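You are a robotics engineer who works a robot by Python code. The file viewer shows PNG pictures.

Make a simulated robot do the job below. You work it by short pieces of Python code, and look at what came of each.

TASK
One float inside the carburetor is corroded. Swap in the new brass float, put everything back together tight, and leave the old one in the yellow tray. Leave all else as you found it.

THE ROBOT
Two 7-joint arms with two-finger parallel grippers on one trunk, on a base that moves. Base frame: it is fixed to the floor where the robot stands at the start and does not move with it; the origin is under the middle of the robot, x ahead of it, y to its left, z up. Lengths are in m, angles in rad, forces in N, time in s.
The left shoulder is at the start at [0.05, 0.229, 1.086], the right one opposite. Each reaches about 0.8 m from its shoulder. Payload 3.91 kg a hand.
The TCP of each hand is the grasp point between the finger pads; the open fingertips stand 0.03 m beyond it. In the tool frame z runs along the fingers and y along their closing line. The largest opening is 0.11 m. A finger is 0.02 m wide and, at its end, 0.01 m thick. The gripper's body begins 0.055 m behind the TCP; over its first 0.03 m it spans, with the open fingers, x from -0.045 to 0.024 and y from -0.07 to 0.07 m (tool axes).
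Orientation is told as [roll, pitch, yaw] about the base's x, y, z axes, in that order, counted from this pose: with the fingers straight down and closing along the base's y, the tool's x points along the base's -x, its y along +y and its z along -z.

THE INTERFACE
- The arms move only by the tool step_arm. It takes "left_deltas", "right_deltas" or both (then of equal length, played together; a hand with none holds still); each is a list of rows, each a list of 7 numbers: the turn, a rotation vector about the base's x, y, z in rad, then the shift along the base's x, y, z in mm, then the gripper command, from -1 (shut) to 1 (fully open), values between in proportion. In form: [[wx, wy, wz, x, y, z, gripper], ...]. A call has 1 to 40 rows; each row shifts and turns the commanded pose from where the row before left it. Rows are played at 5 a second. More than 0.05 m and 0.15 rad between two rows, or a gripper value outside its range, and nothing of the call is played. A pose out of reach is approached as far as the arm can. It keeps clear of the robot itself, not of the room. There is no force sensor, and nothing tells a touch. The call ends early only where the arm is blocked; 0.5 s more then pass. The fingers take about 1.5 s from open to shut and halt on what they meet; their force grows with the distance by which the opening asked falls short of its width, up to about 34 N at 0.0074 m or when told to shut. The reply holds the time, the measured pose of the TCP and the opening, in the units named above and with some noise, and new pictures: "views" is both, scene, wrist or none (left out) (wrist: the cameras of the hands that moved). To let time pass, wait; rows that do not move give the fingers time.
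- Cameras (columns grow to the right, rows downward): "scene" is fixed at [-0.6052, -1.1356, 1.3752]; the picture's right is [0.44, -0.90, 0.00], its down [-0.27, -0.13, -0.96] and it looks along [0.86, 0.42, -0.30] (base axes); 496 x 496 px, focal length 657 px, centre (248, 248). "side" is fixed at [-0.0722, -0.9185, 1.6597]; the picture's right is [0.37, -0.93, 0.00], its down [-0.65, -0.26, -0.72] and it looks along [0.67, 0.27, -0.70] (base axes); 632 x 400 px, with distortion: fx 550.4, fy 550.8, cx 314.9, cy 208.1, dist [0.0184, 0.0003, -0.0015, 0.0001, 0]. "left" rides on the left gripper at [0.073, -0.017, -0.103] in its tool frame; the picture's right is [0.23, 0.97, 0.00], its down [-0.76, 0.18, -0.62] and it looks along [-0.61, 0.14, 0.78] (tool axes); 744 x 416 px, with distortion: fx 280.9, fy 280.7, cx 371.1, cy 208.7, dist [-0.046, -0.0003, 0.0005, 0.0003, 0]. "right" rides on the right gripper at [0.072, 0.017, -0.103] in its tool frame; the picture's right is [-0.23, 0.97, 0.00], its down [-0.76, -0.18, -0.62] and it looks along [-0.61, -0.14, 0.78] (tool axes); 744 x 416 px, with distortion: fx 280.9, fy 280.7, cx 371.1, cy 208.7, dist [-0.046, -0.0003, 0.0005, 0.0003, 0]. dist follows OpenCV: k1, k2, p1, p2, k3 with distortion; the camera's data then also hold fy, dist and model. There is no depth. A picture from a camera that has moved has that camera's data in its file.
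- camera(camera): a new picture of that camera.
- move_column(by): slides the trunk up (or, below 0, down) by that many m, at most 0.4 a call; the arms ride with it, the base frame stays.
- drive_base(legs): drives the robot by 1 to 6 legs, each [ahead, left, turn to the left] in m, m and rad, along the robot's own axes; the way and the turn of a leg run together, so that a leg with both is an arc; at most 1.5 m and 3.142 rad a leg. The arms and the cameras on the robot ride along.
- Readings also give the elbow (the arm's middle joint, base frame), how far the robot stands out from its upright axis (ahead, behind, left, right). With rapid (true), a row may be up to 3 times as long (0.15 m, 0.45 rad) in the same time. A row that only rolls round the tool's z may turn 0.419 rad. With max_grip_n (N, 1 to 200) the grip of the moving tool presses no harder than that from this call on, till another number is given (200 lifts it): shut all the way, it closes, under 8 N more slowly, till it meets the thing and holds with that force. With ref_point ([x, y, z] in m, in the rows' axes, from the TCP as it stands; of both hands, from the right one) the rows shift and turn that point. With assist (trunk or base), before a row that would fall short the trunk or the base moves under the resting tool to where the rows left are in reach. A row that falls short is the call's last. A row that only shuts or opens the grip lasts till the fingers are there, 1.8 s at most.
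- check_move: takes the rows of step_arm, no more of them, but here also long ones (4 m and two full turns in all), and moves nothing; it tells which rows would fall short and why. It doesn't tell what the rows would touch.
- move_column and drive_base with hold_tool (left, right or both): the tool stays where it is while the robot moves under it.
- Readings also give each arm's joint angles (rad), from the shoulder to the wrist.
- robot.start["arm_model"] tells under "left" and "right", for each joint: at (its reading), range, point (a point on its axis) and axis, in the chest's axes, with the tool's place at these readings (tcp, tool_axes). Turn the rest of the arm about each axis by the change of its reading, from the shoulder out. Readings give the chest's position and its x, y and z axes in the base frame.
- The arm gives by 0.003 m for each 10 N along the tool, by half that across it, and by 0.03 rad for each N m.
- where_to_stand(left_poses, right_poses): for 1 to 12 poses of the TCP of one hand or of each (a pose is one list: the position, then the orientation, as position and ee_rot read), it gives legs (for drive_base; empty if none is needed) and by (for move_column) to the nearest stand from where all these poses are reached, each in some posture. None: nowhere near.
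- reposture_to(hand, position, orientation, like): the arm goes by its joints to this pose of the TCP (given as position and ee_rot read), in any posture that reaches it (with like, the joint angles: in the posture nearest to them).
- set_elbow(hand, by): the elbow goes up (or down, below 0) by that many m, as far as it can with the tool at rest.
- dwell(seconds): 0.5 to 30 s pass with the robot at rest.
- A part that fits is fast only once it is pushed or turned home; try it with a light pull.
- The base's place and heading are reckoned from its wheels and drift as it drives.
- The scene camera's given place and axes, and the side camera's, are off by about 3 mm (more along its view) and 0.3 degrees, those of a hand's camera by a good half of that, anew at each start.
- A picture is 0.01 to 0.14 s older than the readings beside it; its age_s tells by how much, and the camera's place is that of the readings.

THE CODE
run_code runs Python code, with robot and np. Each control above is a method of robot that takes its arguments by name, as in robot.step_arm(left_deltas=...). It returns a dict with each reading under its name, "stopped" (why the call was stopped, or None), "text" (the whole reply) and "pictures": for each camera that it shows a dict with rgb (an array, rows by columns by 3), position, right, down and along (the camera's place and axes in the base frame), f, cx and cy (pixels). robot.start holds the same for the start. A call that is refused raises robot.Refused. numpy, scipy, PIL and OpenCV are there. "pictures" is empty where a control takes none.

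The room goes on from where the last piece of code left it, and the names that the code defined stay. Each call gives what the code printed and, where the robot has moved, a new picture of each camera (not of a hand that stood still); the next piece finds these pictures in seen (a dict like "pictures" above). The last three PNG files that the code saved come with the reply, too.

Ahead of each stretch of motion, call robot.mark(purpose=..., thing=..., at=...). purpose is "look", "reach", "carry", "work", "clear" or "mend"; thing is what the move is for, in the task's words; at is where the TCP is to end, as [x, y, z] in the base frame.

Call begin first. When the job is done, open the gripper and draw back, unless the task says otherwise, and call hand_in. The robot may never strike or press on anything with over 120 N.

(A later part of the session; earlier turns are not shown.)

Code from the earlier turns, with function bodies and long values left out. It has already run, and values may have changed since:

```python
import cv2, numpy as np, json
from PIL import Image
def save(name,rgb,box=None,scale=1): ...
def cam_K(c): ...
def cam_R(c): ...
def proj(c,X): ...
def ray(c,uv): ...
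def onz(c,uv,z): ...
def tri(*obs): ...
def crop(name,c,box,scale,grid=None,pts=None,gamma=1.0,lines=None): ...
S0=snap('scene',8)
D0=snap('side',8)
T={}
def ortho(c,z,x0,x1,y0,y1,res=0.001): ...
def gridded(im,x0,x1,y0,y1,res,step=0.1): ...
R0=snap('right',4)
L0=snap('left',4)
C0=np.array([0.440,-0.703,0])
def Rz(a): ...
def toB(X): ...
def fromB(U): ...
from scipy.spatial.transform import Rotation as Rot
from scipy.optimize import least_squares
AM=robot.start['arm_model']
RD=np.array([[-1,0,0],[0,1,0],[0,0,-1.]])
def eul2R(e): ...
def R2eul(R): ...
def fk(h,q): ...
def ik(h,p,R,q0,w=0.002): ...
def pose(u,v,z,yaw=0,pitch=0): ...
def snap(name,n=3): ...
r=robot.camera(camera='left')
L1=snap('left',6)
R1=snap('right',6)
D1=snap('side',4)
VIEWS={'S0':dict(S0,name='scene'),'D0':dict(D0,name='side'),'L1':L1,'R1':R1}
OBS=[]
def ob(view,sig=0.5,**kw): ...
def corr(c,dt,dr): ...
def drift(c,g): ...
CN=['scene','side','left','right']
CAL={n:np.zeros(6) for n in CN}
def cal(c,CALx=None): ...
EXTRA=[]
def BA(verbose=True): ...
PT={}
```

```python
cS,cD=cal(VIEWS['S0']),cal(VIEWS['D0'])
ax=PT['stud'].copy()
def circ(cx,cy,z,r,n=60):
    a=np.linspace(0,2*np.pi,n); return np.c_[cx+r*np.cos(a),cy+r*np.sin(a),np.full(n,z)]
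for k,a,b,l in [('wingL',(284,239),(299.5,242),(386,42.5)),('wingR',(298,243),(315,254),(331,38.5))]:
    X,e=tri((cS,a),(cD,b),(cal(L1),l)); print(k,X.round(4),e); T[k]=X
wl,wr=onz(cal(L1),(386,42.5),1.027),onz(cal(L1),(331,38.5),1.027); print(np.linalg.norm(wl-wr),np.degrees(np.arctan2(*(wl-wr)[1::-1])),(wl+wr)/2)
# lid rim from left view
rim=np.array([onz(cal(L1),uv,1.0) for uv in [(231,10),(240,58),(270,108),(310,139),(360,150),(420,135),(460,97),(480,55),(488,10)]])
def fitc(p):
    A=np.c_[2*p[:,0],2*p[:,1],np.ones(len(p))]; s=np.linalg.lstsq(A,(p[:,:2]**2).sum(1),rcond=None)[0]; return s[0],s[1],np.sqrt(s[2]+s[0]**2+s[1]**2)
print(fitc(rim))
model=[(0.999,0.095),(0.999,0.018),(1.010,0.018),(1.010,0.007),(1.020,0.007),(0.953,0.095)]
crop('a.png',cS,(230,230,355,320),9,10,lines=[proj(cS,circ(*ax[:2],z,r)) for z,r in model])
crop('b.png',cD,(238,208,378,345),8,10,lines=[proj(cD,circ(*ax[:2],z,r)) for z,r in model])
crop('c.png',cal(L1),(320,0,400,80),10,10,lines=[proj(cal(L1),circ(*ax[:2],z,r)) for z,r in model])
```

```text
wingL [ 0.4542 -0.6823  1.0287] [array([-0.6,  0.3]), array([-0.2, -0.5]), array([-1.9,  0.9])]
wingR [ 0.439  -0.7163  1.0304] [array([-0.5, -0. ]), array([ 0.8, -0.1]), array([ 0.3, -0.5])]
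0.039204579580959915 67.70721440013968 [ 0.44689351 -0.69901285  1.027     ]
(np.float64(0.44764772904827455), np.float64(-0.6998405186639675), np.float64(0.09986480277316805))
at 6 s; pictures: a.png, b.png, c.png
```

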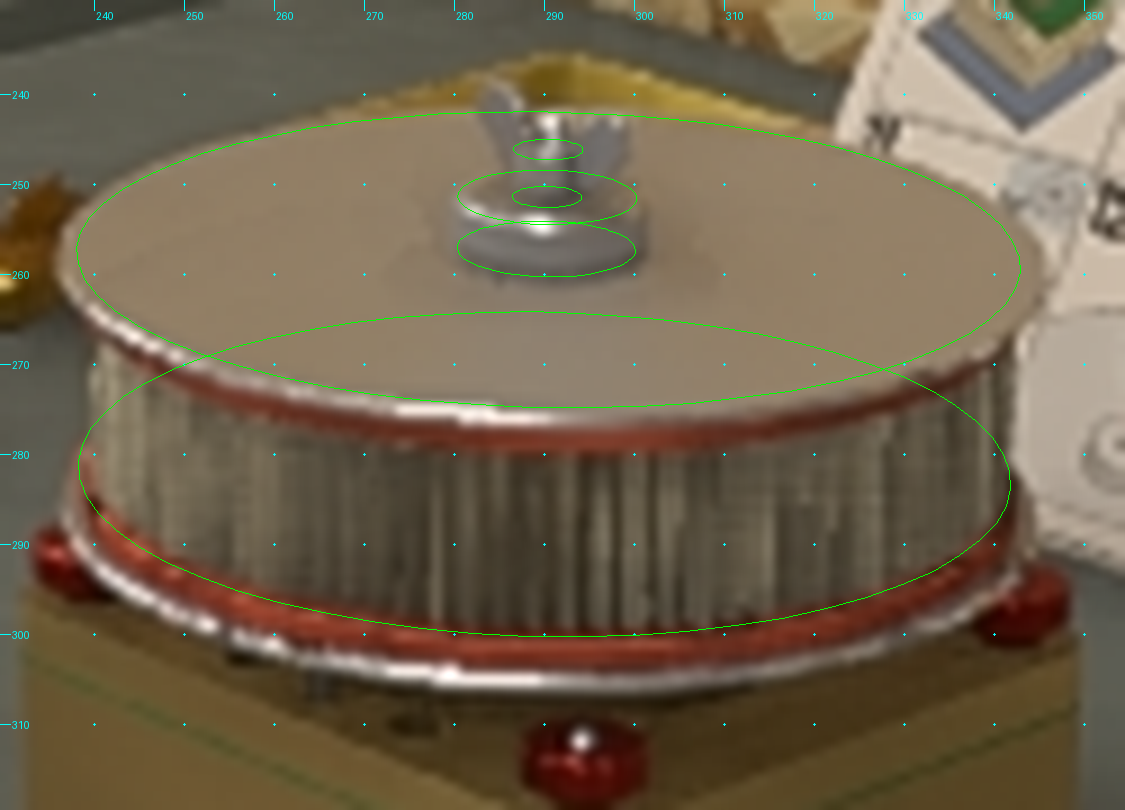

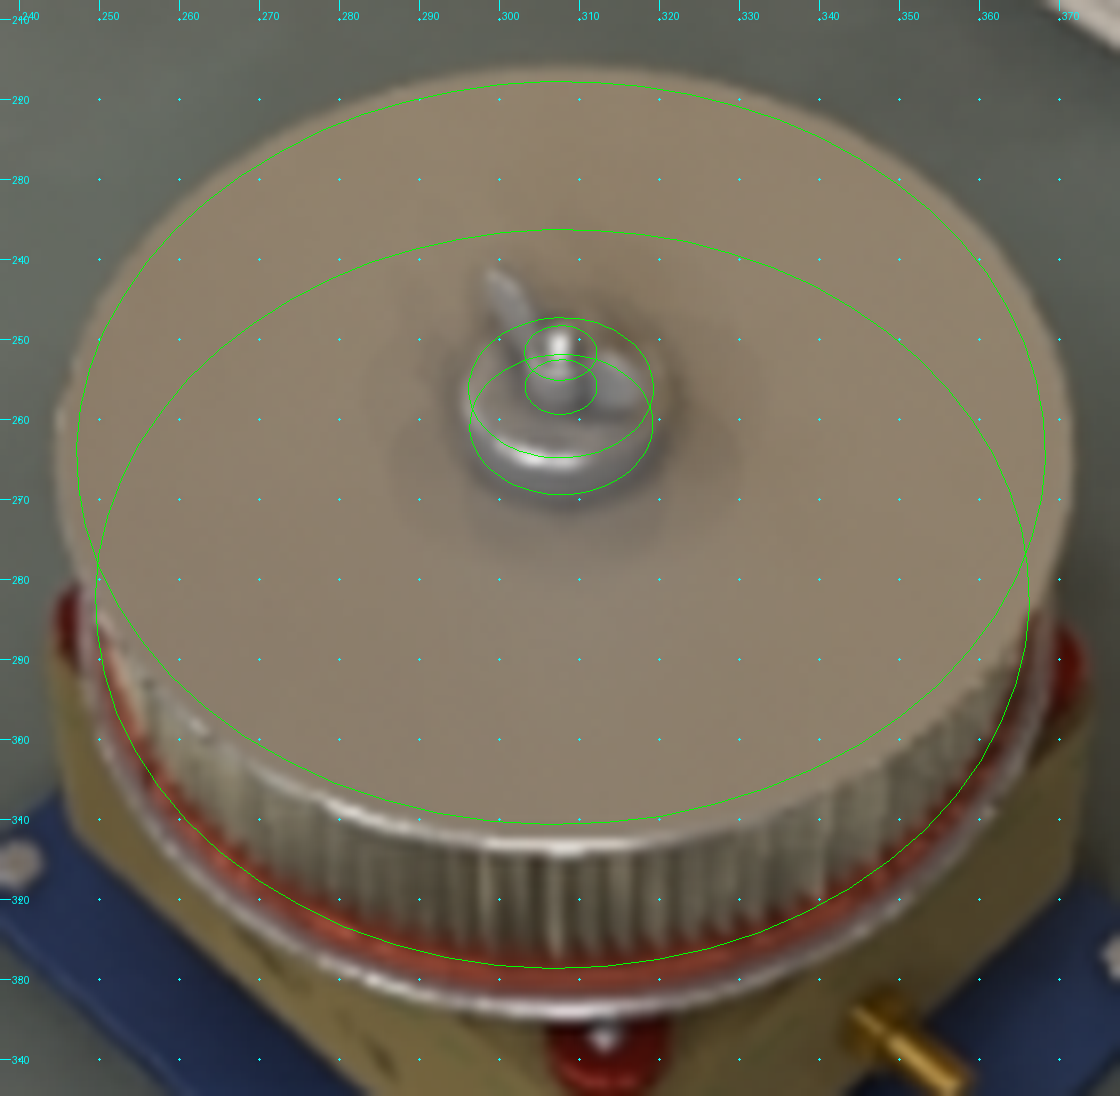

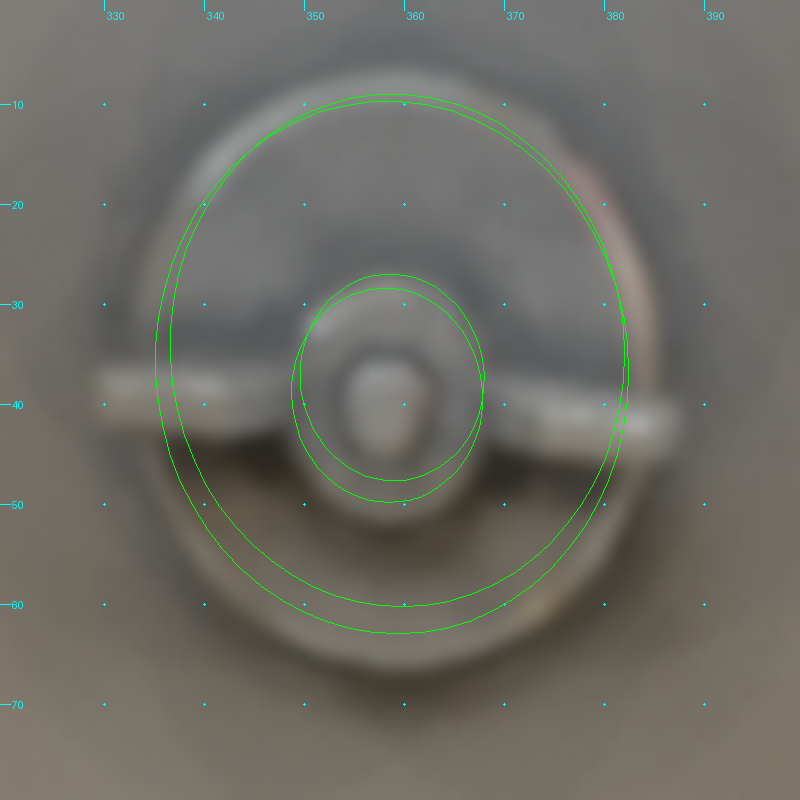

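```python
TH=np.radians(-21.9); C0b=np.array([0.447,-0.6995,0])
def toB(X): return (np.array(X)-C0b)@Rz(TH)
def fromB(U): return np.array(U,float)@Rz(TH).T+C0b
def sR(s): return Rz(s[3])@Rot.from_rotvec([0,-s[4],0]).as_matrix()@Rot.from_rotvec([s[5],0,0]).as_matrix()@RD
# state: x,y,z,yaw(unwrapped),pitch fwd,roll,width
def st_from(r,h,yawref=None):
    e=r[h+'_ee_rot']; y=e[2]
    if yawref is not None: y+=2*np.pi*np.round((yawref-y)/(2*np.pi))
    return np.r_[r[h+'_position'],y,-e[1],e[0],r[h+'_width']]
def K(u,v,z,yaw=0,w=None,pitch=0,roll=0):
    return np.r_[fromB([u,v,z]),TH+yaw,pitch,roll,np.nan if w is None else w]
def inB(s): return np.r_[toB(s[:3]),s[3]-TH,s[4:]]
def dense(s0,keys,blend=0.04):
    ks=[np.array(s0,float)]
    for k in keys:
        k=np.array(k,float); m=np.isnan(k); k[m]=ks[-1][m]; ks.append(k)
    L=lambda a,b:max(np.linalg.norm(b[:3]-a[:3]),np.linalg.norm(b[3:6]-a[3:6])*0.3,1e-6)
    out=[ks[0]]
    for i in range(1,len(ks)-1):
        a,b,c=ks[i-1:i+2]; bl=blend[i-1] if np.ndim(blend) else blend
        fa=min(bl/L(a,b),.5); fc=min(bl/L(b,c),.5)
        p0=b+(a-b)*fa; p2=b+(c-b)*fc
        out+=list(np.linspace(out[-1],p0,40)[1:])
        for t in np.linspace(0,1,30)[1:]: out.append((1-t)**2*p0+2*t*(1-t)*b+t*t*p2)
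    out+=list(np.linspace(out[-1],ks[-1],40)[1:])
    return np.array(out)
def timed(s0,keys,v=0.042,w=0.14,blend=0.04,n=None,ramp=2.5,ramp_end=None):
    D=dense(s0,keys,blend); d=np.diff(D,axis=0)
    c=np.maximum.reduce([np.linalg.norm(d[:,:3],axis=1)/v,np.linalg.norm(d[:,3:6],axis=1)/w,np.full(len(d),1e-7)])
    S=np.r_[0,np.cumsum(c)]; re=ramp if ramp_end is None else ramp_end
    def prof(n):
        i=np.arange(n)+.5; return np.minimum(1,np.minimum(i/ramp,(n-i)/re))
    m=1
    while prof(m).sum()<S[-1]: m+=1
    if n: m=max(m,n)
    p=prof(m); t=np.cumsum(p)/p.sum()*S[-1]
    return np.array([np.interp(t,S,D[:,j]) for j in range(7)]).T
def rows_of(s0,SS):
    out=[];a=s0
    for b in SS:
        out.append([float(x) for x in np.r_[Rot.from_matrix(sR(b)@sR(a).T).as_rotvec(),(b[:3]-a[:3])*1000,np.clip(2*b[6]/0.11-1,-1,1)]]); a=b
    return out
LOG=[]
def show(r,hs=('left','right')):
    for h in hs:
        m=st_from(r,h,CMD[h][3]); e=m-CMD[h]
        print(h,'B',inB(m)[:6].round(4),'w',m[6],'| err mm',(e[:3]@Rz(TH)*1000).round(1),'mrad',(e[3:6]*1000).round(0),'q',r[h+'_joint angles'],'elb',toB(r[h+'_elbow']).round(2))
    if r['stopped']: print('STOPPED',r['stopped'])
def play(left=None,right=None,quiet=False,**kw):
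    global LAST
    tr={h:np.atleast_2d(x) for h,x in (('left',left),('right',right)) if x is not None}
    n=max(len(x) for x in tr.values())
    for h in tr: tr[h]=np.r_[tr[h],np.repeat(tr[h][-1:],n-len(tr[h]),0)]
    for i in range(0,n,40):
        a={h+'_deltas':rows_of(CMD[h],tr[h][i:i+40]) for h in tr}
        r=robot.step_arm(**a,**kw); LAST=r
        for h in tr: CMD[h]=tr[h][i:i+40][-1].copy()
        LOG.append((r['clock'],{h:(CMD[h].copy(),st_from(r,h,CMD[h][3])) for h in tr}))
        if r['stopped']: print(r['text']); raise RuntimeError('stopped')
    if not quiet: show(r,tuple(tr))
    return r
def chk(left=None,right=None):
    a={}
    for h,x in (('left',left),('right',right)):
        if x is not None:
            x=np.atleast_2d(x)
            if len(x)>40: x=x[np.unique(np.linspace(0,len(x)-1,40).round().astype(int))]
            print(h,robot.check_move(**{h+'_deltas':rows_of(CMD[h],x)})['text'])
def mark(p,t,s): robot.mark(purpose=p,thing=t,at=[float(x) for x in np.array(s)[:3]])
CMD={'left':np.array([0.4952,-0.7052,1.1523,-0.55,0,0,0.11]),'right':np.array([-0.0579,-0.9138,1.1567,-0.552,0,0,0.11])}
print(inB(CMD['left']),inB(CMD['right']))
tl=timed(CMD['left'],[K(0,0,1.085,-np.pi/2,0.027)]); print(len(tl)); chk(left=tl)
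tl2=timed(CMD['left'],[K(0,0,1.085,-np.pi/2,0.027),K(0,0,1.0425,-np.pi/2),K(0,0,1.045,-np.pi/2+5.8)],blend=0); chk(left=tl2)
trr=timed(CMD['right'],[K(-0.02,-0.36,1.15,0,0.06)]); print(len(trr)); chk(right=trr)
```

```text
[ 0.04684774  0.01268934  1.1523     -0.16777289  0.          0.
  0.11      ] [-0.38853324 -0.38715684  1.1567     -0.16977289  0.          0.
  0.11      ]
13
left every row is in reach
left every row is in reach
12
right every row is in reach
at 6 s; pictures: scene, side
```

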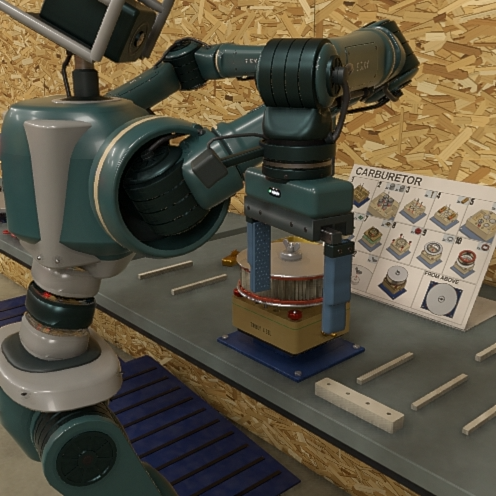

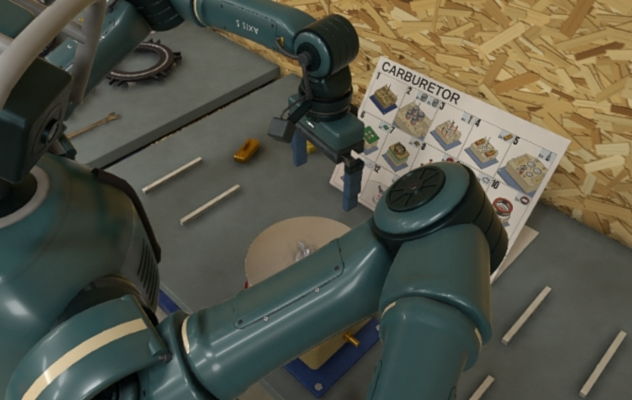

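```python
tl=timed(CMD['left'],[K(0,0,1.075,-np.pi/2,0.027)])
trr=timed(CMD['right'],[K(-0.02,-0.29,1.13,0,0.06)],n=len(tl))
mark('reach','wing nut',tl[-1])
r=play(left=tl,right=trr); print(r['text'])
L2=snap('left',4); R2=snap('right',4)
crop('a.png',L2,(270,40,470,240),5.5,10,pts=proj(cal(L2),[PT['stud']]))
```

```text
left B [ 1.5900e-02  4.4000e-03  1.1021e+00 -1.0688e+00 -1.0000e-03  4.0000e-03] w 0.0569 | err mm [15.9  4.4 27.1] mrad [502.  -1.   4.] q [1.887, 0.154, -1.611, 1.651, -1.262, 1.557, -2.552] elb [0.02 0.3  1.29]
right B [-1.7980e-01 -3.3130e-01  1.1408e+00 -7.4800e-02 -1.0000e-03 -3.0000e-03] w 0.0782 | err mm [-159.8  -41.3   10.8] mrad [-75.  -1.  -3.] q [1.738, -0.398, 1.189, 2.251, 1.159, 1.805, 1.115] elb [-0.05 -0.07  1.25]
clock: 7.9
left_position: [0.4634, -0.7014, 1.1021]
left_ee_rot: [0.004, 0.001, -1.451]
left_width: 0.0569
left_joint angles: [1.887, 0.154, -1.611, 1.651, -1.262, 1.557, -2.552]
left_elbow: [0.5826, -0.4262, 1.29]
right_position: [0.1566, -0.9398, 1.1408]
right_ee_rot: [-0.003, 0.001, -0.457]
right_width: 0.0782
right_joint angles: [1.738, -0.398, 1.189, 2.251, 1.159, 1.805, 1.115]
right_elbow: [0.376, -0.7459, 1.252]
right hand out of reach, approached as far as the arm can: row 8 (row 8: the arm would meet the other arm; short by 0.029 m and 0.017 rad)
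left joints allow a turn about the tool's z of: [0.349, -0.698]
right joints allow a turn about the tool's z of: [1.92, -4.014]
trunk travel left (down, up): [-0.416, 0.087]
robot x, y, heading: [0.1564, -0.4606, -0.548]
stands out: [0.447, 0.295, 0.305, 0.462]
chest position: [0.1541, -0.463, 1.1957]
chest axes: [[0.8516, -0.5242, 0.0001], [0.5242, 0.8516, 0.0002], [-0.0002, -0.0002, 1.0]]
at 8 s; pictures: scene, right, left, side, a.png
```

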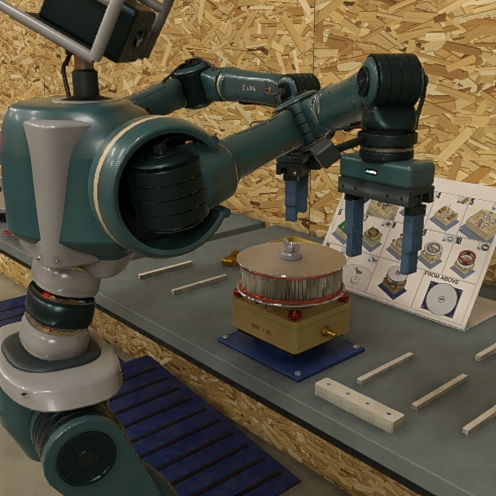

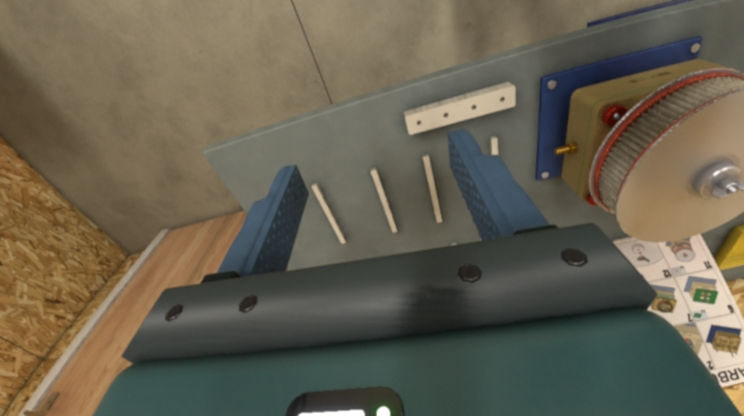

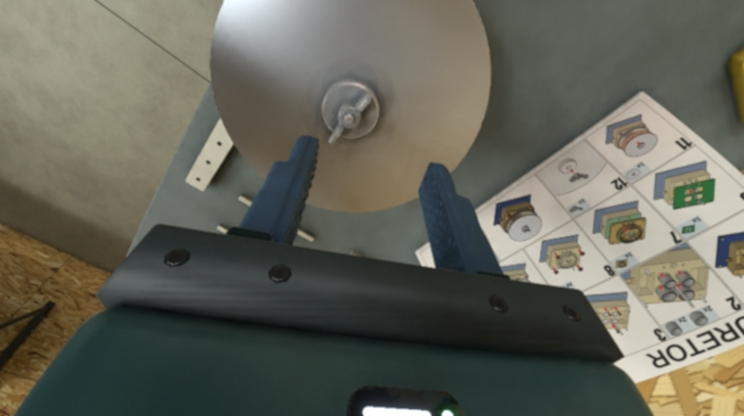

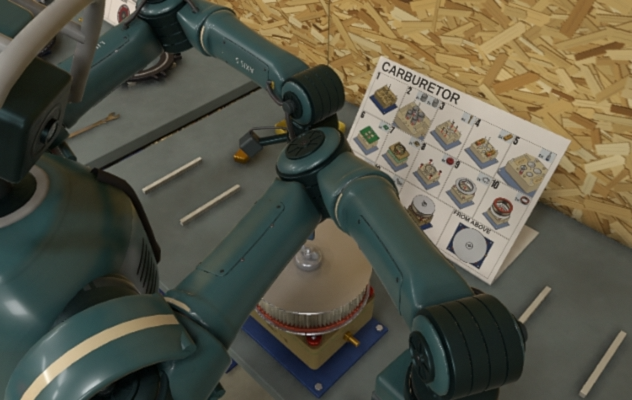

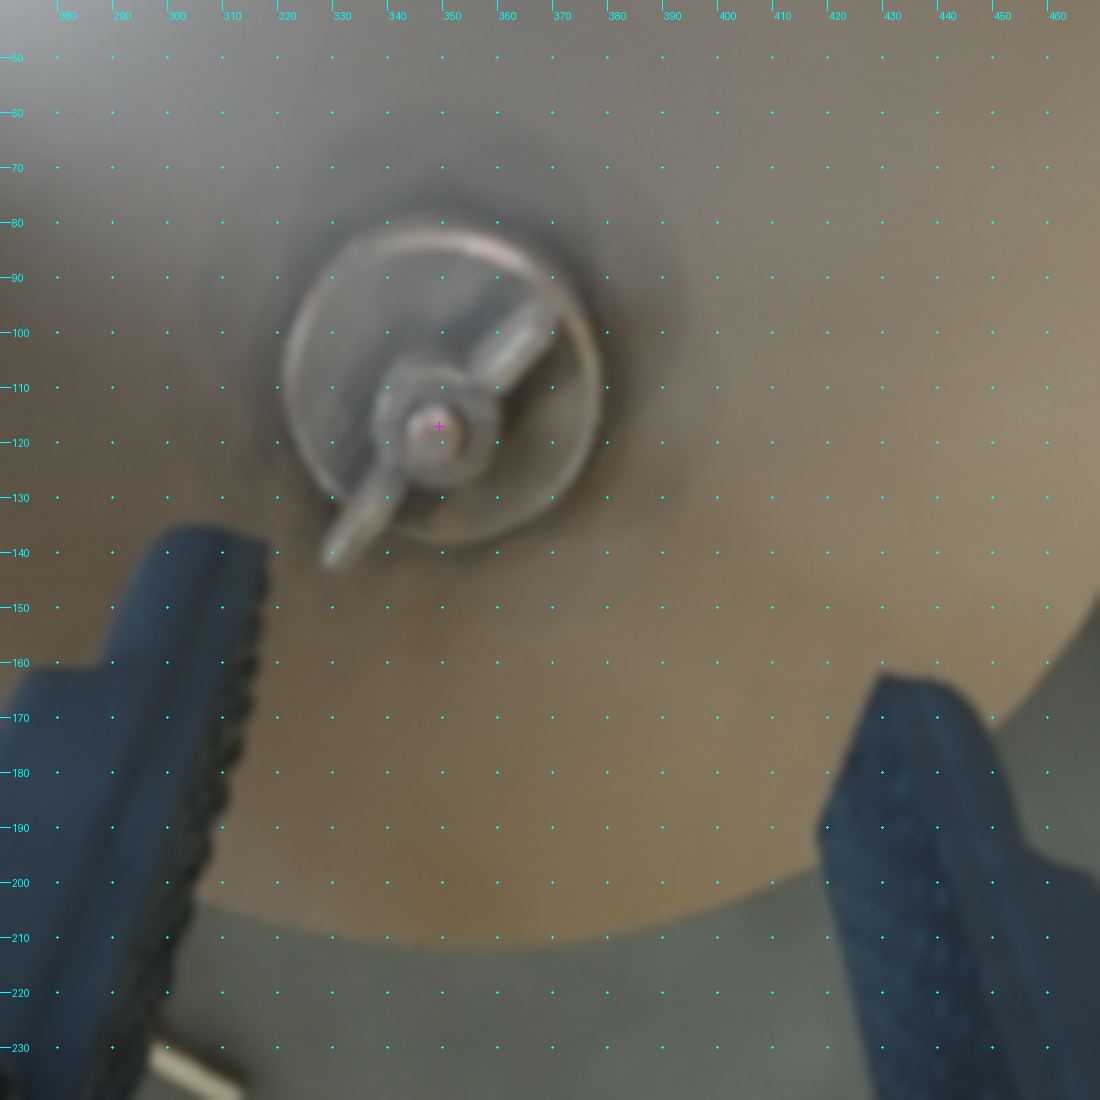

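```python
for h in CMD: CMD[h]=st_from(LAST,h,CMD[h][3])
CMD['left'][4:6]=0; CMD['right'][4:6]=0
print(tl[7],CMD['left'])
CH=np.array(LAST['chest position']); CR=np.array(LAST['chest axes']).T
def ikw(h,s,q0,w=0.002): return ik(h,CR.T@(s[:3]-CH),CR.T@sR(s),np.array(q0,float),w)
def fkB(h,q):
    p,R,pts=fk(h,q); return toB(CR@p+CH),Rz(-TH)@CR@R,toB(pts@CR.T+CH)
np.set_printoptions(precision=3,suppress=True,linewidth=170)
qR=np.array(LAST['right_joint angles']); print(fkB('right',qR)[0],fkB('right',qR)[2][[1,3,5]])
def family(h,s,j3s,seed):
    m=AM[h]; lo,hi=np.array(m['range']).T; p=CR.T@(s[:3]-CH); R=CR.T@sR(s); out=[]
    for j3 in j3s:
        def f(q):
            pp,RR,_=fk(h,q); return np.r_[pp-p,0.2*Rot.from_matrix(RR@R.T).as_rotvec(),0.2*(q[2]-j3)]
        q0=np.array(seed,float); q0[2]=j3
        o=least_squares(f,np.clip(q0,lo+.03,hi-.03),bounds=(lo+.02,hi-.02))
        if np.linalg.norm(o.fun)<1e-3: out.append(o.x); print(h,o.x,'elbow',fkB(h,o.x)[2][3])
    return out
seed=[1.6,0.9,-1.4,1.7,-1.3,1.5,-1.0]
for nm,s in [('ready',K(-0.02,-0.30,1.13)),('lid',K(0,0,1.035)),('nutF',K(-0.063,-0.074,0.955)),('B',K(0.067,-0.23,0.88)),('D',K(0.067,-0.43,0.88))]:
    print(nm); family('right',s,[-0.6,-0.9,-1.2,-1.5,-1.8,-2.1],seed)
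```

```text
[ 0.46427925 -0.7015434   1.10271132 -1.45005277  0.          0.
  0.05675472] [ 0.4634 -0.7014  1.1021 -1.451   0.      0.      0.0569]
[-0.18 -0.33  1.14] [[-0.349 -0.124  1.196]
 [-0.048 -0.071  1.252]
 [-0.179 -0.33   1.33 ]]
ready
right [ 1.602  1.2   -1.2    1.873 -1.434  1.948 -2.61 ] elbow [-0.27  -0.424  1.207]
right [ 1.849  1.22  -1.5    1.874 -1.375  1.858 -2.626] elbow [-0.279 -0.424  1.231]
right [ 2.098  1.213 -1.8    1.873 -1.317  1.771 -2.646] elbow [-0.287 -0.422  1.255]
right [ 2.341  1.178 -2.1    1.873 -1.252  1.676 -2.675] elbow [-0.294 -0.417  1.282]
lid
right [ 1.314  0.392 -1.2    1.965 -1.695  1.908 -1.803] elbow [-0.085 -0.272  1.128]
right [ 1.594  0.449 -1.5    1.965 -1.52   1.638 -1.793] elbow [-0.085 -0.288  1.204]
right [ 1.876  0.429 -1.8    1.965 -1.35   1.377 -1.829] elbow [-0.094 -0.281  1.278]
right [ 2.154  0.325 -2.1    1.965 -1.134  1.105 -1.927] elbow [-0.112 -0.249  1.352]
nutF
right [ 1.038  0.716 -1.2    2.265 -1.879  1.82  -1.875] elbow [-0.169 -0.347  1.077]
right [ 1.321  0.764 -1.5    2.265 -1.775  1.607 -1.819] elbow [-0.156 -0.36   1.138]
right [ 1.604  0.747 -1.8    2.265 -1.686  1.397 -1.786] elbow [-0.145 -0.358  1.199]
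right [ 1.885  0.661 -2.1    2.265 -1.587  1.161 -1.769] elbow [-0.137 -0.34   1.265]
B
right [ 0.651  0.621 -0.6    1.629 -2.289  1.851 -2.773] elbow [-0.211 -0.321  1.   ]
right [ 0.822  0.763 -0.9    1.629 -2.082  1.687 -2.655] elbow [-0.206 -0.354  1.045]
right [ 1.022  0.843 -1.2    1.629 -1.929  1.538 -2.586] elbow [-0.197 -0.372  1.087]
right [ 1.234  0.874 -1.5    1.629 -1.799  1.397 -2.544] elbow [-0.188 -0.38   1.126]
right [ 1.449  0.863 -1.8    1.629 -1.673  1.256 -2.519] elbow [-0.176 -0.38   1.165]
right [ 1.656  0.808 -2.1    1.629 -1.534  1.102 -2.514] elbow [-0.162 -0.371  1.205]
D
at 8 s; pictures: none, as the robot has not moved
```

```python
def simpath(h,qa,qb):
    pa,_,_=fkB(h,qa); pb,_,_=fkB(h,qb)
    for t in np.linspace(0,1,9):
        p,R,pts=fkB(h,qa+(qb-qa)*t); d=pb-pa; s=np.clip((p-pa)@d/(d@d),0,1)
        print(' ',round(t,2),'tcp',p,'dev',round(np.linalg.norm(p-pa-s*d),2),'elbow',pts[3],'wrist',pts[5])
for s in (K(-0.05,-0.33,1.12,-0.6),K(0.0,-0.36,1.05,-0.6)):
    F=family('right',s,[-0.7,-0.9,-1.2,-1.5],seed)
    simpath('right',qR,F[0])
```

```text
right [ 1.579  1.341 -1.2    1.927 -1.431  1.924 -2.099] elbow [-0.312 -0.432  1.204]
right [ 1.842  1.354 -1.5    1.927 -1.394  1.864 -2.11 ] elbow [-0.318 -0.432  1.22 ]
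  0.0 tcp [-0.18 -0.33  1.14] dev 0.0 elbow [-0.048 -0.071  1.252] wrist [-0.179 -0.33   1.33 ]
  0.12 tcp [-0.272 -0.334  1.208] dev 0.11 elbow [-0.044 -0.135  1.253] wrist [-0.227 -0.33   1.392]
  0.25 tcp [-0.339 -0.287  1.274] dev 0.21 elbow [-0.053 -0.198  1.251] wrist [-0.257 -0.303  1.445]
  0.38 tcp [-0.354 -0.208  1.327] dev 0.28 elbow [-0.073 -0.256  1.247] wrist [-0.26  -0.263  1.482]
  0.5 tcp [-0.308 -0.131  1.353] dev 0.32 elbow [-0.104 -0.309  1.24 ] wrist [-0.231 -0.225  1.499]
  0.62 tcp [-0.215 -0.094  1.343] dev 0.31 elbow [-0.144 -0.354  1.231] wrist [-0.178 -0.207  1.491]
  0.75 tcp [-0.113 -0.12   1.293] dev 0.27 elbow [-0.193 -0.391  1.222] wrist [-0.116 -0.218  1.455]
  0.88 tcp [-0.047 -0.207  1.212] dev 0.15 elbow [-0.25  -0.418  1.212] wrist [-0.067 -0.262  1.393]
  1.0 tcp [-0.05 -0.33  1.12] dev 0.0 elbow [-0.312 -0.432  1.204] wrist [-0.05 -0.33  1.31]
right [ 1.003  1.16  -0.7    1.74  -1.74   1.938 -2.259] elbow [-0.276 -0.42   1.136]
right [ 1.147  1.213 -0.9    1.74  -1.673  1.861 -2.248] elbow [-0.281 -0.425  1.156]
right [ 1.382  1.257 -1.2    1.74  -1.597  1.769 -2.242] elbow [-0.287 -0.428  1.181]
right [ 1.627  1.274 -1.5    1.74  -1.534  1.691 -2.242] elbow [-0.29  -0.429  1.203]
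  0.0 tcp [-0.18 -0.33  1.14] dev 0.0 elbow [-0.048 -0.071  1.252] wrist [-0.179 -0.33   1.33 ]
  0.12 tcp [-0.267 -0.331  1.192] dev 0.1 elbow [-0.041 -0.13   1.23 ] wrist [-0.201 -0.342  1.37 ]
  0.25 tcp [-0.32  -0.291  1.262] dev 0.19 elbow [-0.045 -0.187  1.206] wrist [-0.209 -0.337  1.408]
  0.38 tcp [-0.317 -0.225  1.329] dev 0.26 elbow [-0.062 -0.241  1.181] wrist [-0.195 -0.321  1.438]
  0.5 tcp [-0.251 -0.16   1.365] dev 0.29 elbow [-0.089 -0.29   1.158] wrist [-0.159 -0.303  1.45 ]
  0.62 tcp [-0.144 -0.128  1.346] dev 0.29 elbow [-0.127 -0.333  1.14 ] wrist [-0.108 -0.291  1.437]
  0.75 tcp [-0.039 -0.151  1.27 ] dev 0.26 elbow [-0.172 -0.37   1.129] wrist [-0.053 -0.294  1.395]
  0.88 tcp [ 0.019 -0.235  1.158] dev 0.16 elbow [-0.222 -0.399  1.127] wrist [-0.012 -0.317  1.326]
  1.0 tcp [-0.   -0.36  1.05] dev 0.0 elbow [-0.276 -0.42   1.136] wrist [-0.   -0.36  1.24]
at 8 s; pictures: none, as the robot has not moved
```

```python
s=K(0.0,-0.33,1.09,-0.6,CMD['right'][6])
like=family('right',s,[-1.6],seed)[0]
mark('reach','air cleaner lid',s)
try:
    r=robot.reposture_to(hand='right',position=[float(x) for x in s[:3]],orientation=[0.,0.,float(s[3])],like=[float(x) for x in like])
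    CMD['right']=s; LAST=r; print(r['text']); show(r)
except robot.Refused as e: print('refused',e)
```

```text
right [ 1.813  1.229 -1.6    1.784 -1.448  1.748 -2.146] elbow [-0.28  -0.425  1.225]
clock: 15.7
left_position: [0.4629, -0.7014, 1.104]
left_ee_rot: [0.002, -0.001, -1.448]
left_width: 0.0569
left_joint angles: [1.885, 0.154, -1.609, 1.651, -1.264, 1.559, -2.55]
left_elbow: [0.5826, -0.4262, 1.29]
right_position: [0.3238, -1.0061, 1.0902]
right_ee_rot: [0.001, -0.004, -0.987]
right_width: 0.0782
right_joint angles: [1.812, 1.23, -1.597, 1.787, -1.45, 1.745, -2.142]
right_elbow: [0.0303, -0.9933, 1.2238]
trunk travel left (down, up): [-0.416, 0.087]
robot x, y, heading: [0.1565, -0.4606, -0.548]
stands out: [0.476, 0.295, 0.305, 0.576]
chest position: [0.1543, -0.4629, 1.1959]
chest axes: [[0.8516, -0.5242, -0.0001], [0.5242, 0.8516, 0.0], [0.0, 0.0, 1.0]]
left B [ 0.015  0.004  1.104 -1.066  0.001  0.002] w 0.0569 | err mm [-0.5 -0.2  1.9] mrad [3. 1. 2.] q [1.885, 0.154, -1.609, 1.651, -1.264, 1.559, -2.55] elb [0.02 0.3  1.29]
right B [ 0.    -0.33   1.09  -0.605  0.004  0.001] w 0.0782 | err mm [ 0.  -0.4  0.2] mrad [-5.  4.  1.] q [1.812, 1.23, -1.597, 1.787, -1.45, 1.745, -2.142] elb [-0.28 -0.43  1.22]
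at 16 s; pictures: scene, right, side
```

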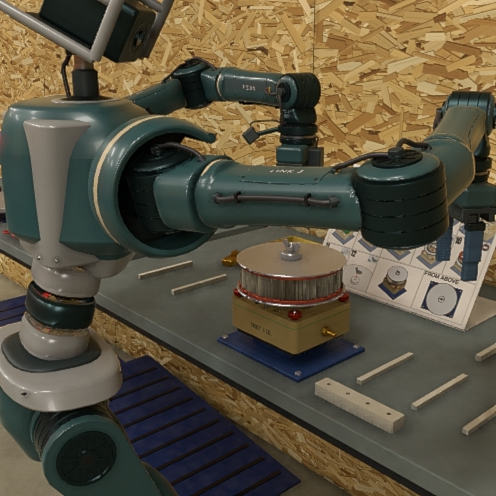

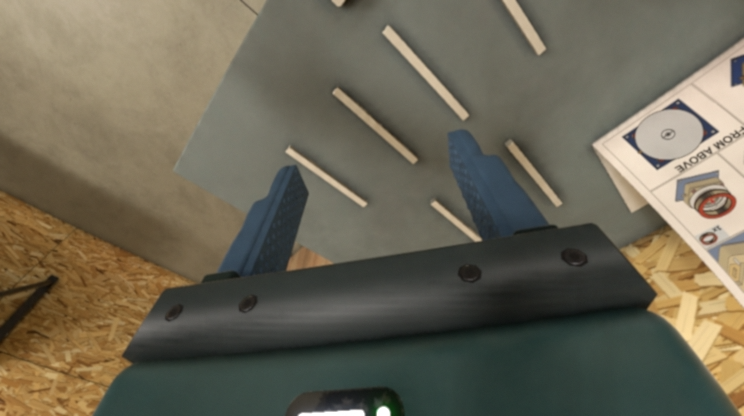

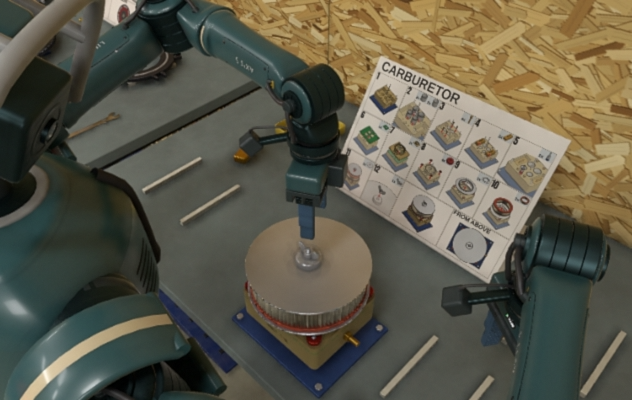

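```python
CMD['left']=tl[7].copy()
R3=snap('right',4); L3=snap('left',4)
HE={}
for h,c in (('left',L3),('right',R3)):
    Rt=eul2R(LAST[h+'_ee_rot']); HE[h]=(Rt.T@(c['position']-np.array(LAST[h+'_position'])),cam_R(c)@Rt); print(h,(HE[h][0]*1000).round(2),HE[h][1].round(4).tolist())
for h in ('left','right'):
    c=robot.start['pictures'][h]; Rt=eul2R(robot.start[h+'_ee_rot']); print((Rt.T@(c['position']-np.array(robot.start[h+'_position']))*1000).round(2),(cam_R(c)@Rt).round(4).tolist())
def toolcam(h,K_=None):
    c=dict(robot.start['pictures'][h]); c['position']=HE[h][0]; c['right'],c['down'],c['along']=HE[h][1]; c['name']=h
    return cal(c,K_)
def fing(w): return np.array([[sx*.01,sy*w/2,.03] for sy in(-1,1) for sx in (1,-1)])
def fl(h,w):
    c=toolcam(h); return [proj(c,[[.01,sy*w/2,-.0],[.01,sy*w/2,.03],[-.01,sy*w/2,.03],[-.01,sy*w/2,0]]) for sy in (-1,1)]
crop('a.png',L3,(270,110,490,230),5.5,10,lines=fl('left',0.0569),gamma=0.7)
crop('b.png',R3,(250,110,520,230),4.5,10,lines=fl('right',0.0782),gamma=0.7)
crop('c.png',R3,(270,0,600,230),3.6,10)
```

```text
left [  72.88  -16.38 -103.51] [[0.2272, 0.9738, 0.0004], [-0.7607, 0.1778, -0.6243], [-0.608, 0.1415, 0.7812]]
right [  73.05   18.79 -103.17] [[-0.2259, 0.9742, 0.0016], [-0.7625, -0.1758, -0.6227], [-0.6063, -0.1418, 0.7825]]
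[  72.55  -15.58 -102.12] [[0.2264, 0.9741, 0.0006], [-0.7613, 0.1772, -0.6236], [-0.6076, 0.1407, 0.7816]]
[  71.1    14.1  -102.79] [[-0.2261, 0.9741, -0.0001], [-0.7623, -0.1769, -0.6226], [-0.6065, -0.1406, 0.7825]]
at 16 s; pictures: a.png, b.png, c.png
```

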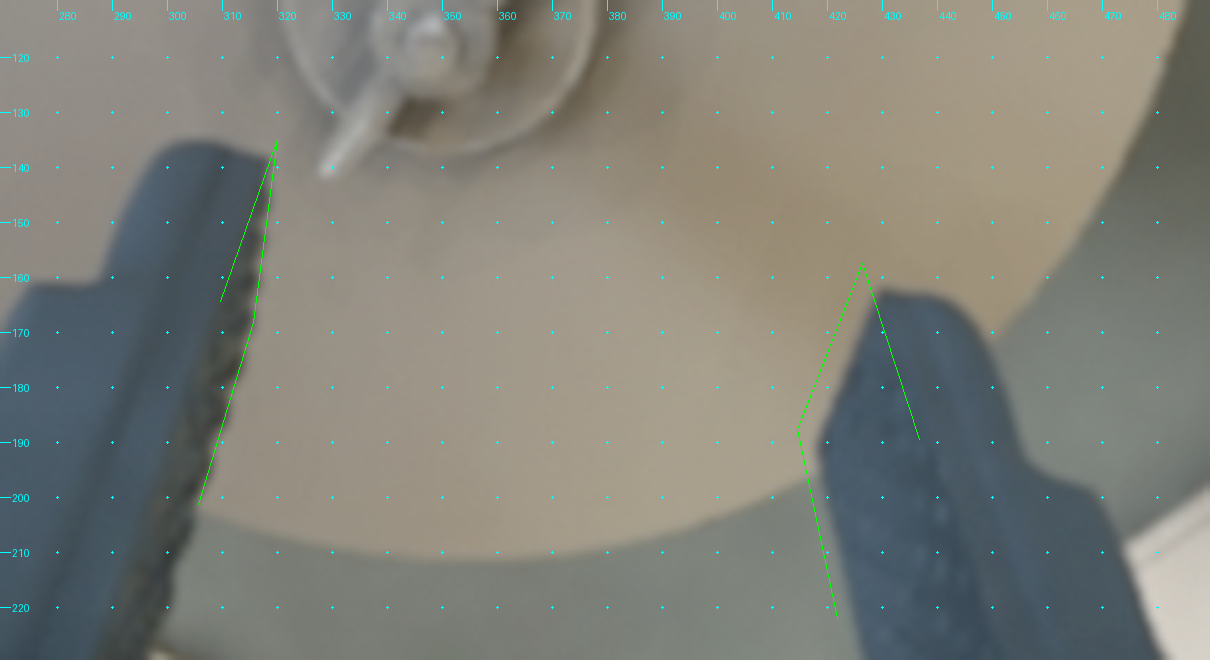

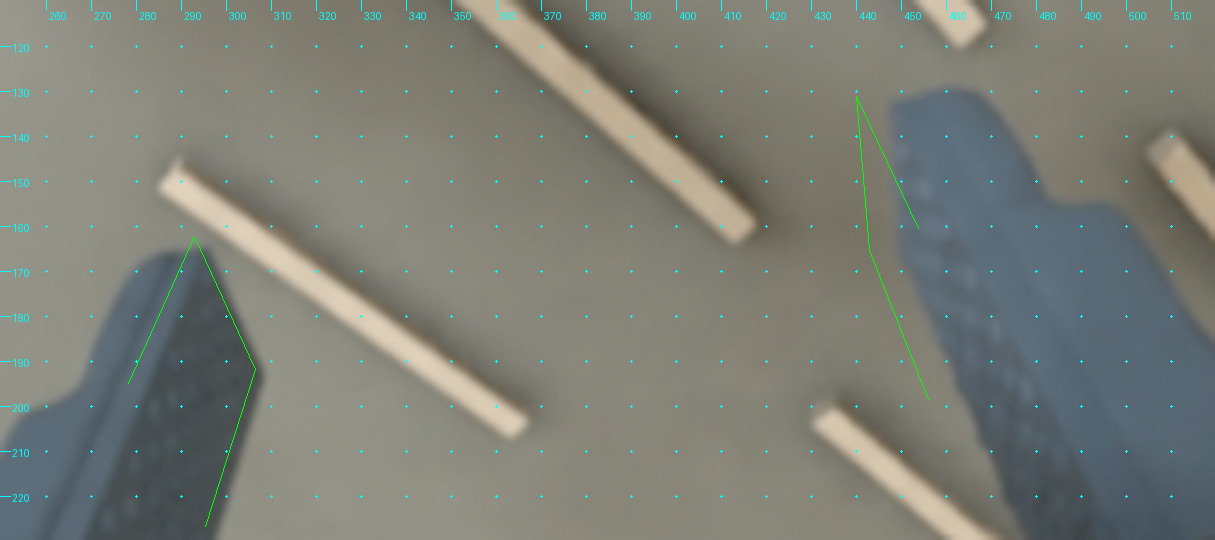

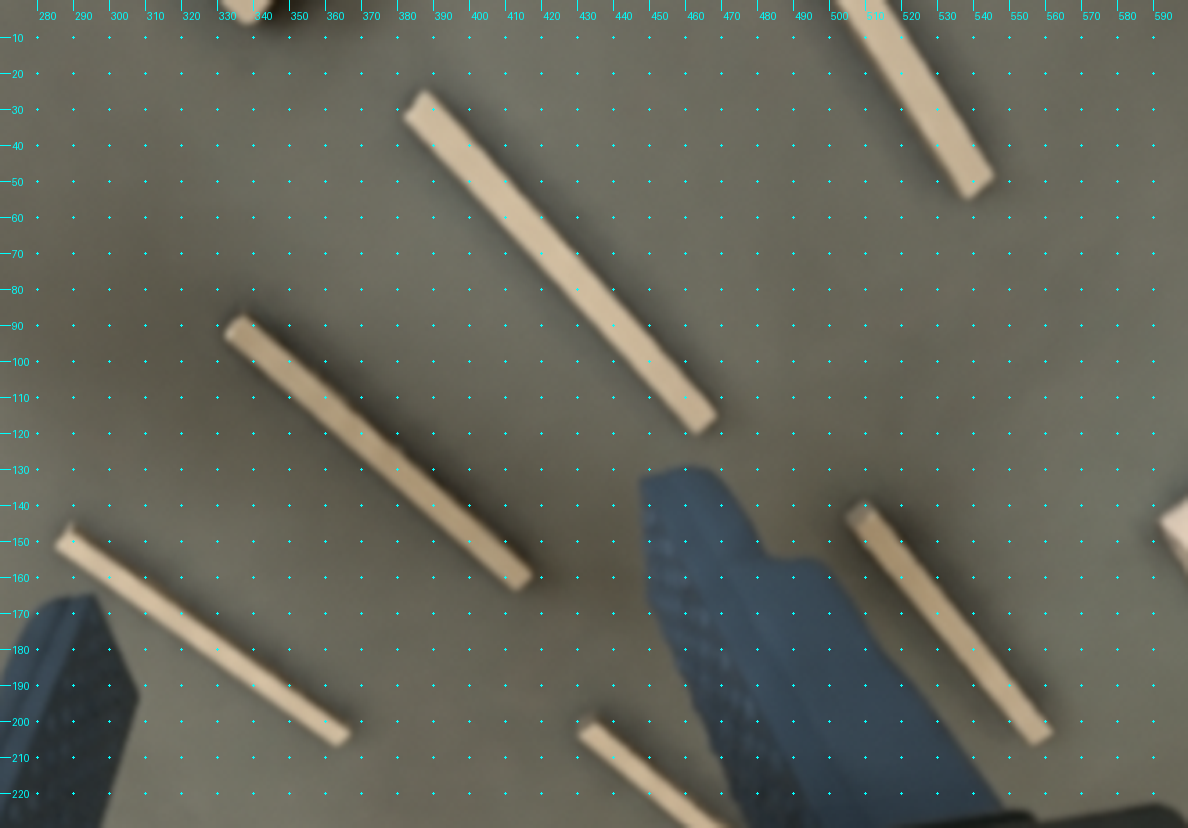

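```python
np.set_printoptions(precision=4,suppress=True,linewidth=170)
def orth(M): U,_,Vt=np.linalg.svd(np.array(M)); return U@Vt
HE['left']=(np.array([0.0727,-0.0169,-0.1028]),orth([[0.2264,0.974,0],[-0.7615,0.177,-0.6235],[-0.6073,0.1412,0.7818]]))
HE['right']=(np.array([0.0723,0.0168,-0.1028]),orth([[-0.2264,0.974,0],[-0.7615,-0.177,-0.6235],[-0.6073,-0.1412,0.7818]]))
def toolpose(c):
    h=c['name']; Rt=cam_R(c).T@HE[h][1]; return np.array(c['position'])-Rt@HE[h][0],Rt
def tstate(c,yawref):
    p,Rt=toolpose(c); e=R2eul(Rt); y=e[2]+2*np.pi*np.round((yawref-e[2])/(2*np.pi)); return np.r_[p,y,-e[1],e[0]]
for nm,c in (('L0',dict(L0,name='left')),('L1',L1),('L2',L2),('L3',L3),('R0',dict(R0,name='right')),('R1',R1),('R3',R3)): print(nm,tstate(c,0))
print(CMD)
VIEWS.update(L2=L2,R2=R2,R3=R3)
ob('L2',stud=(348.6,117.8))
ob('R3',B2n=(384.7,28.3),B2f=(466,117.8),B1f=(542.2,51.7),D1n=(334,90.5),D1f=(415.3,161.8),D2n=(286.5,149),D2f=(365.3,205.3),C1n=(509,144),C2n=(432.5,202.3))
ob('L1',D1f=(118.5,110),D2f=(55,109))
crop('a.png',R2,(300,20,744,260),2.8,10)
crop('b.png',L2,(170,100,340,260),6,10)
crop('c.png',Image.fromarray(L2['rgb']).rotate(180).__array__(),(0,30,330,330),3.8)
```

```text
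L0 [ 0.4159 -0.0265  1.0424  0.0029  0.0003  0.0005]
L1 [ 0.4941 -0.7051  1.152  -0.5482 -0.0006 -0.0004]
L2 [ 0.4628 -0.7012  1.1042 -1.4503  0.0011  0.0025]
L3 [ 0.4634 -0.7012  1.1048 -1.4472  0.0021  0.0018]
R0 [ 0.0562 -0.4943  1.0458  0.0004 -0.0001 -0.0006]
R1 [-0.0576 -0.9132  1.1562 -0.5533  0.0007  0.001 ]
R3 [ 0.3249 -1.0043  1.0905 -0.9864  0.0026 -0.0003]
{'left': array([ 0.4643, -0.7015,  1.1027, -1.4501,  0.    ,  0.    ,  0.0568]), 'right': array([ 0.3239, -1.0057,  1.09  , -0.9822,  0.    ,  0.    ,  0.0782])}
Traceback (most recent call last):
  File "code19", line 18, in <module>
    crop('c.png',Image.fromarray(L2['rgb']).rotate(180).__array__(),(0,30,330,330),3.8)
                 ^^^^^^^^^^^^^^^^^^^^^^^^^^^^^^^^^^^^^^^^^^^^^^^^
AttributeError: 'Image' object has no attribute '__array__'
at 16 s; pictures: a.png, b.png
```

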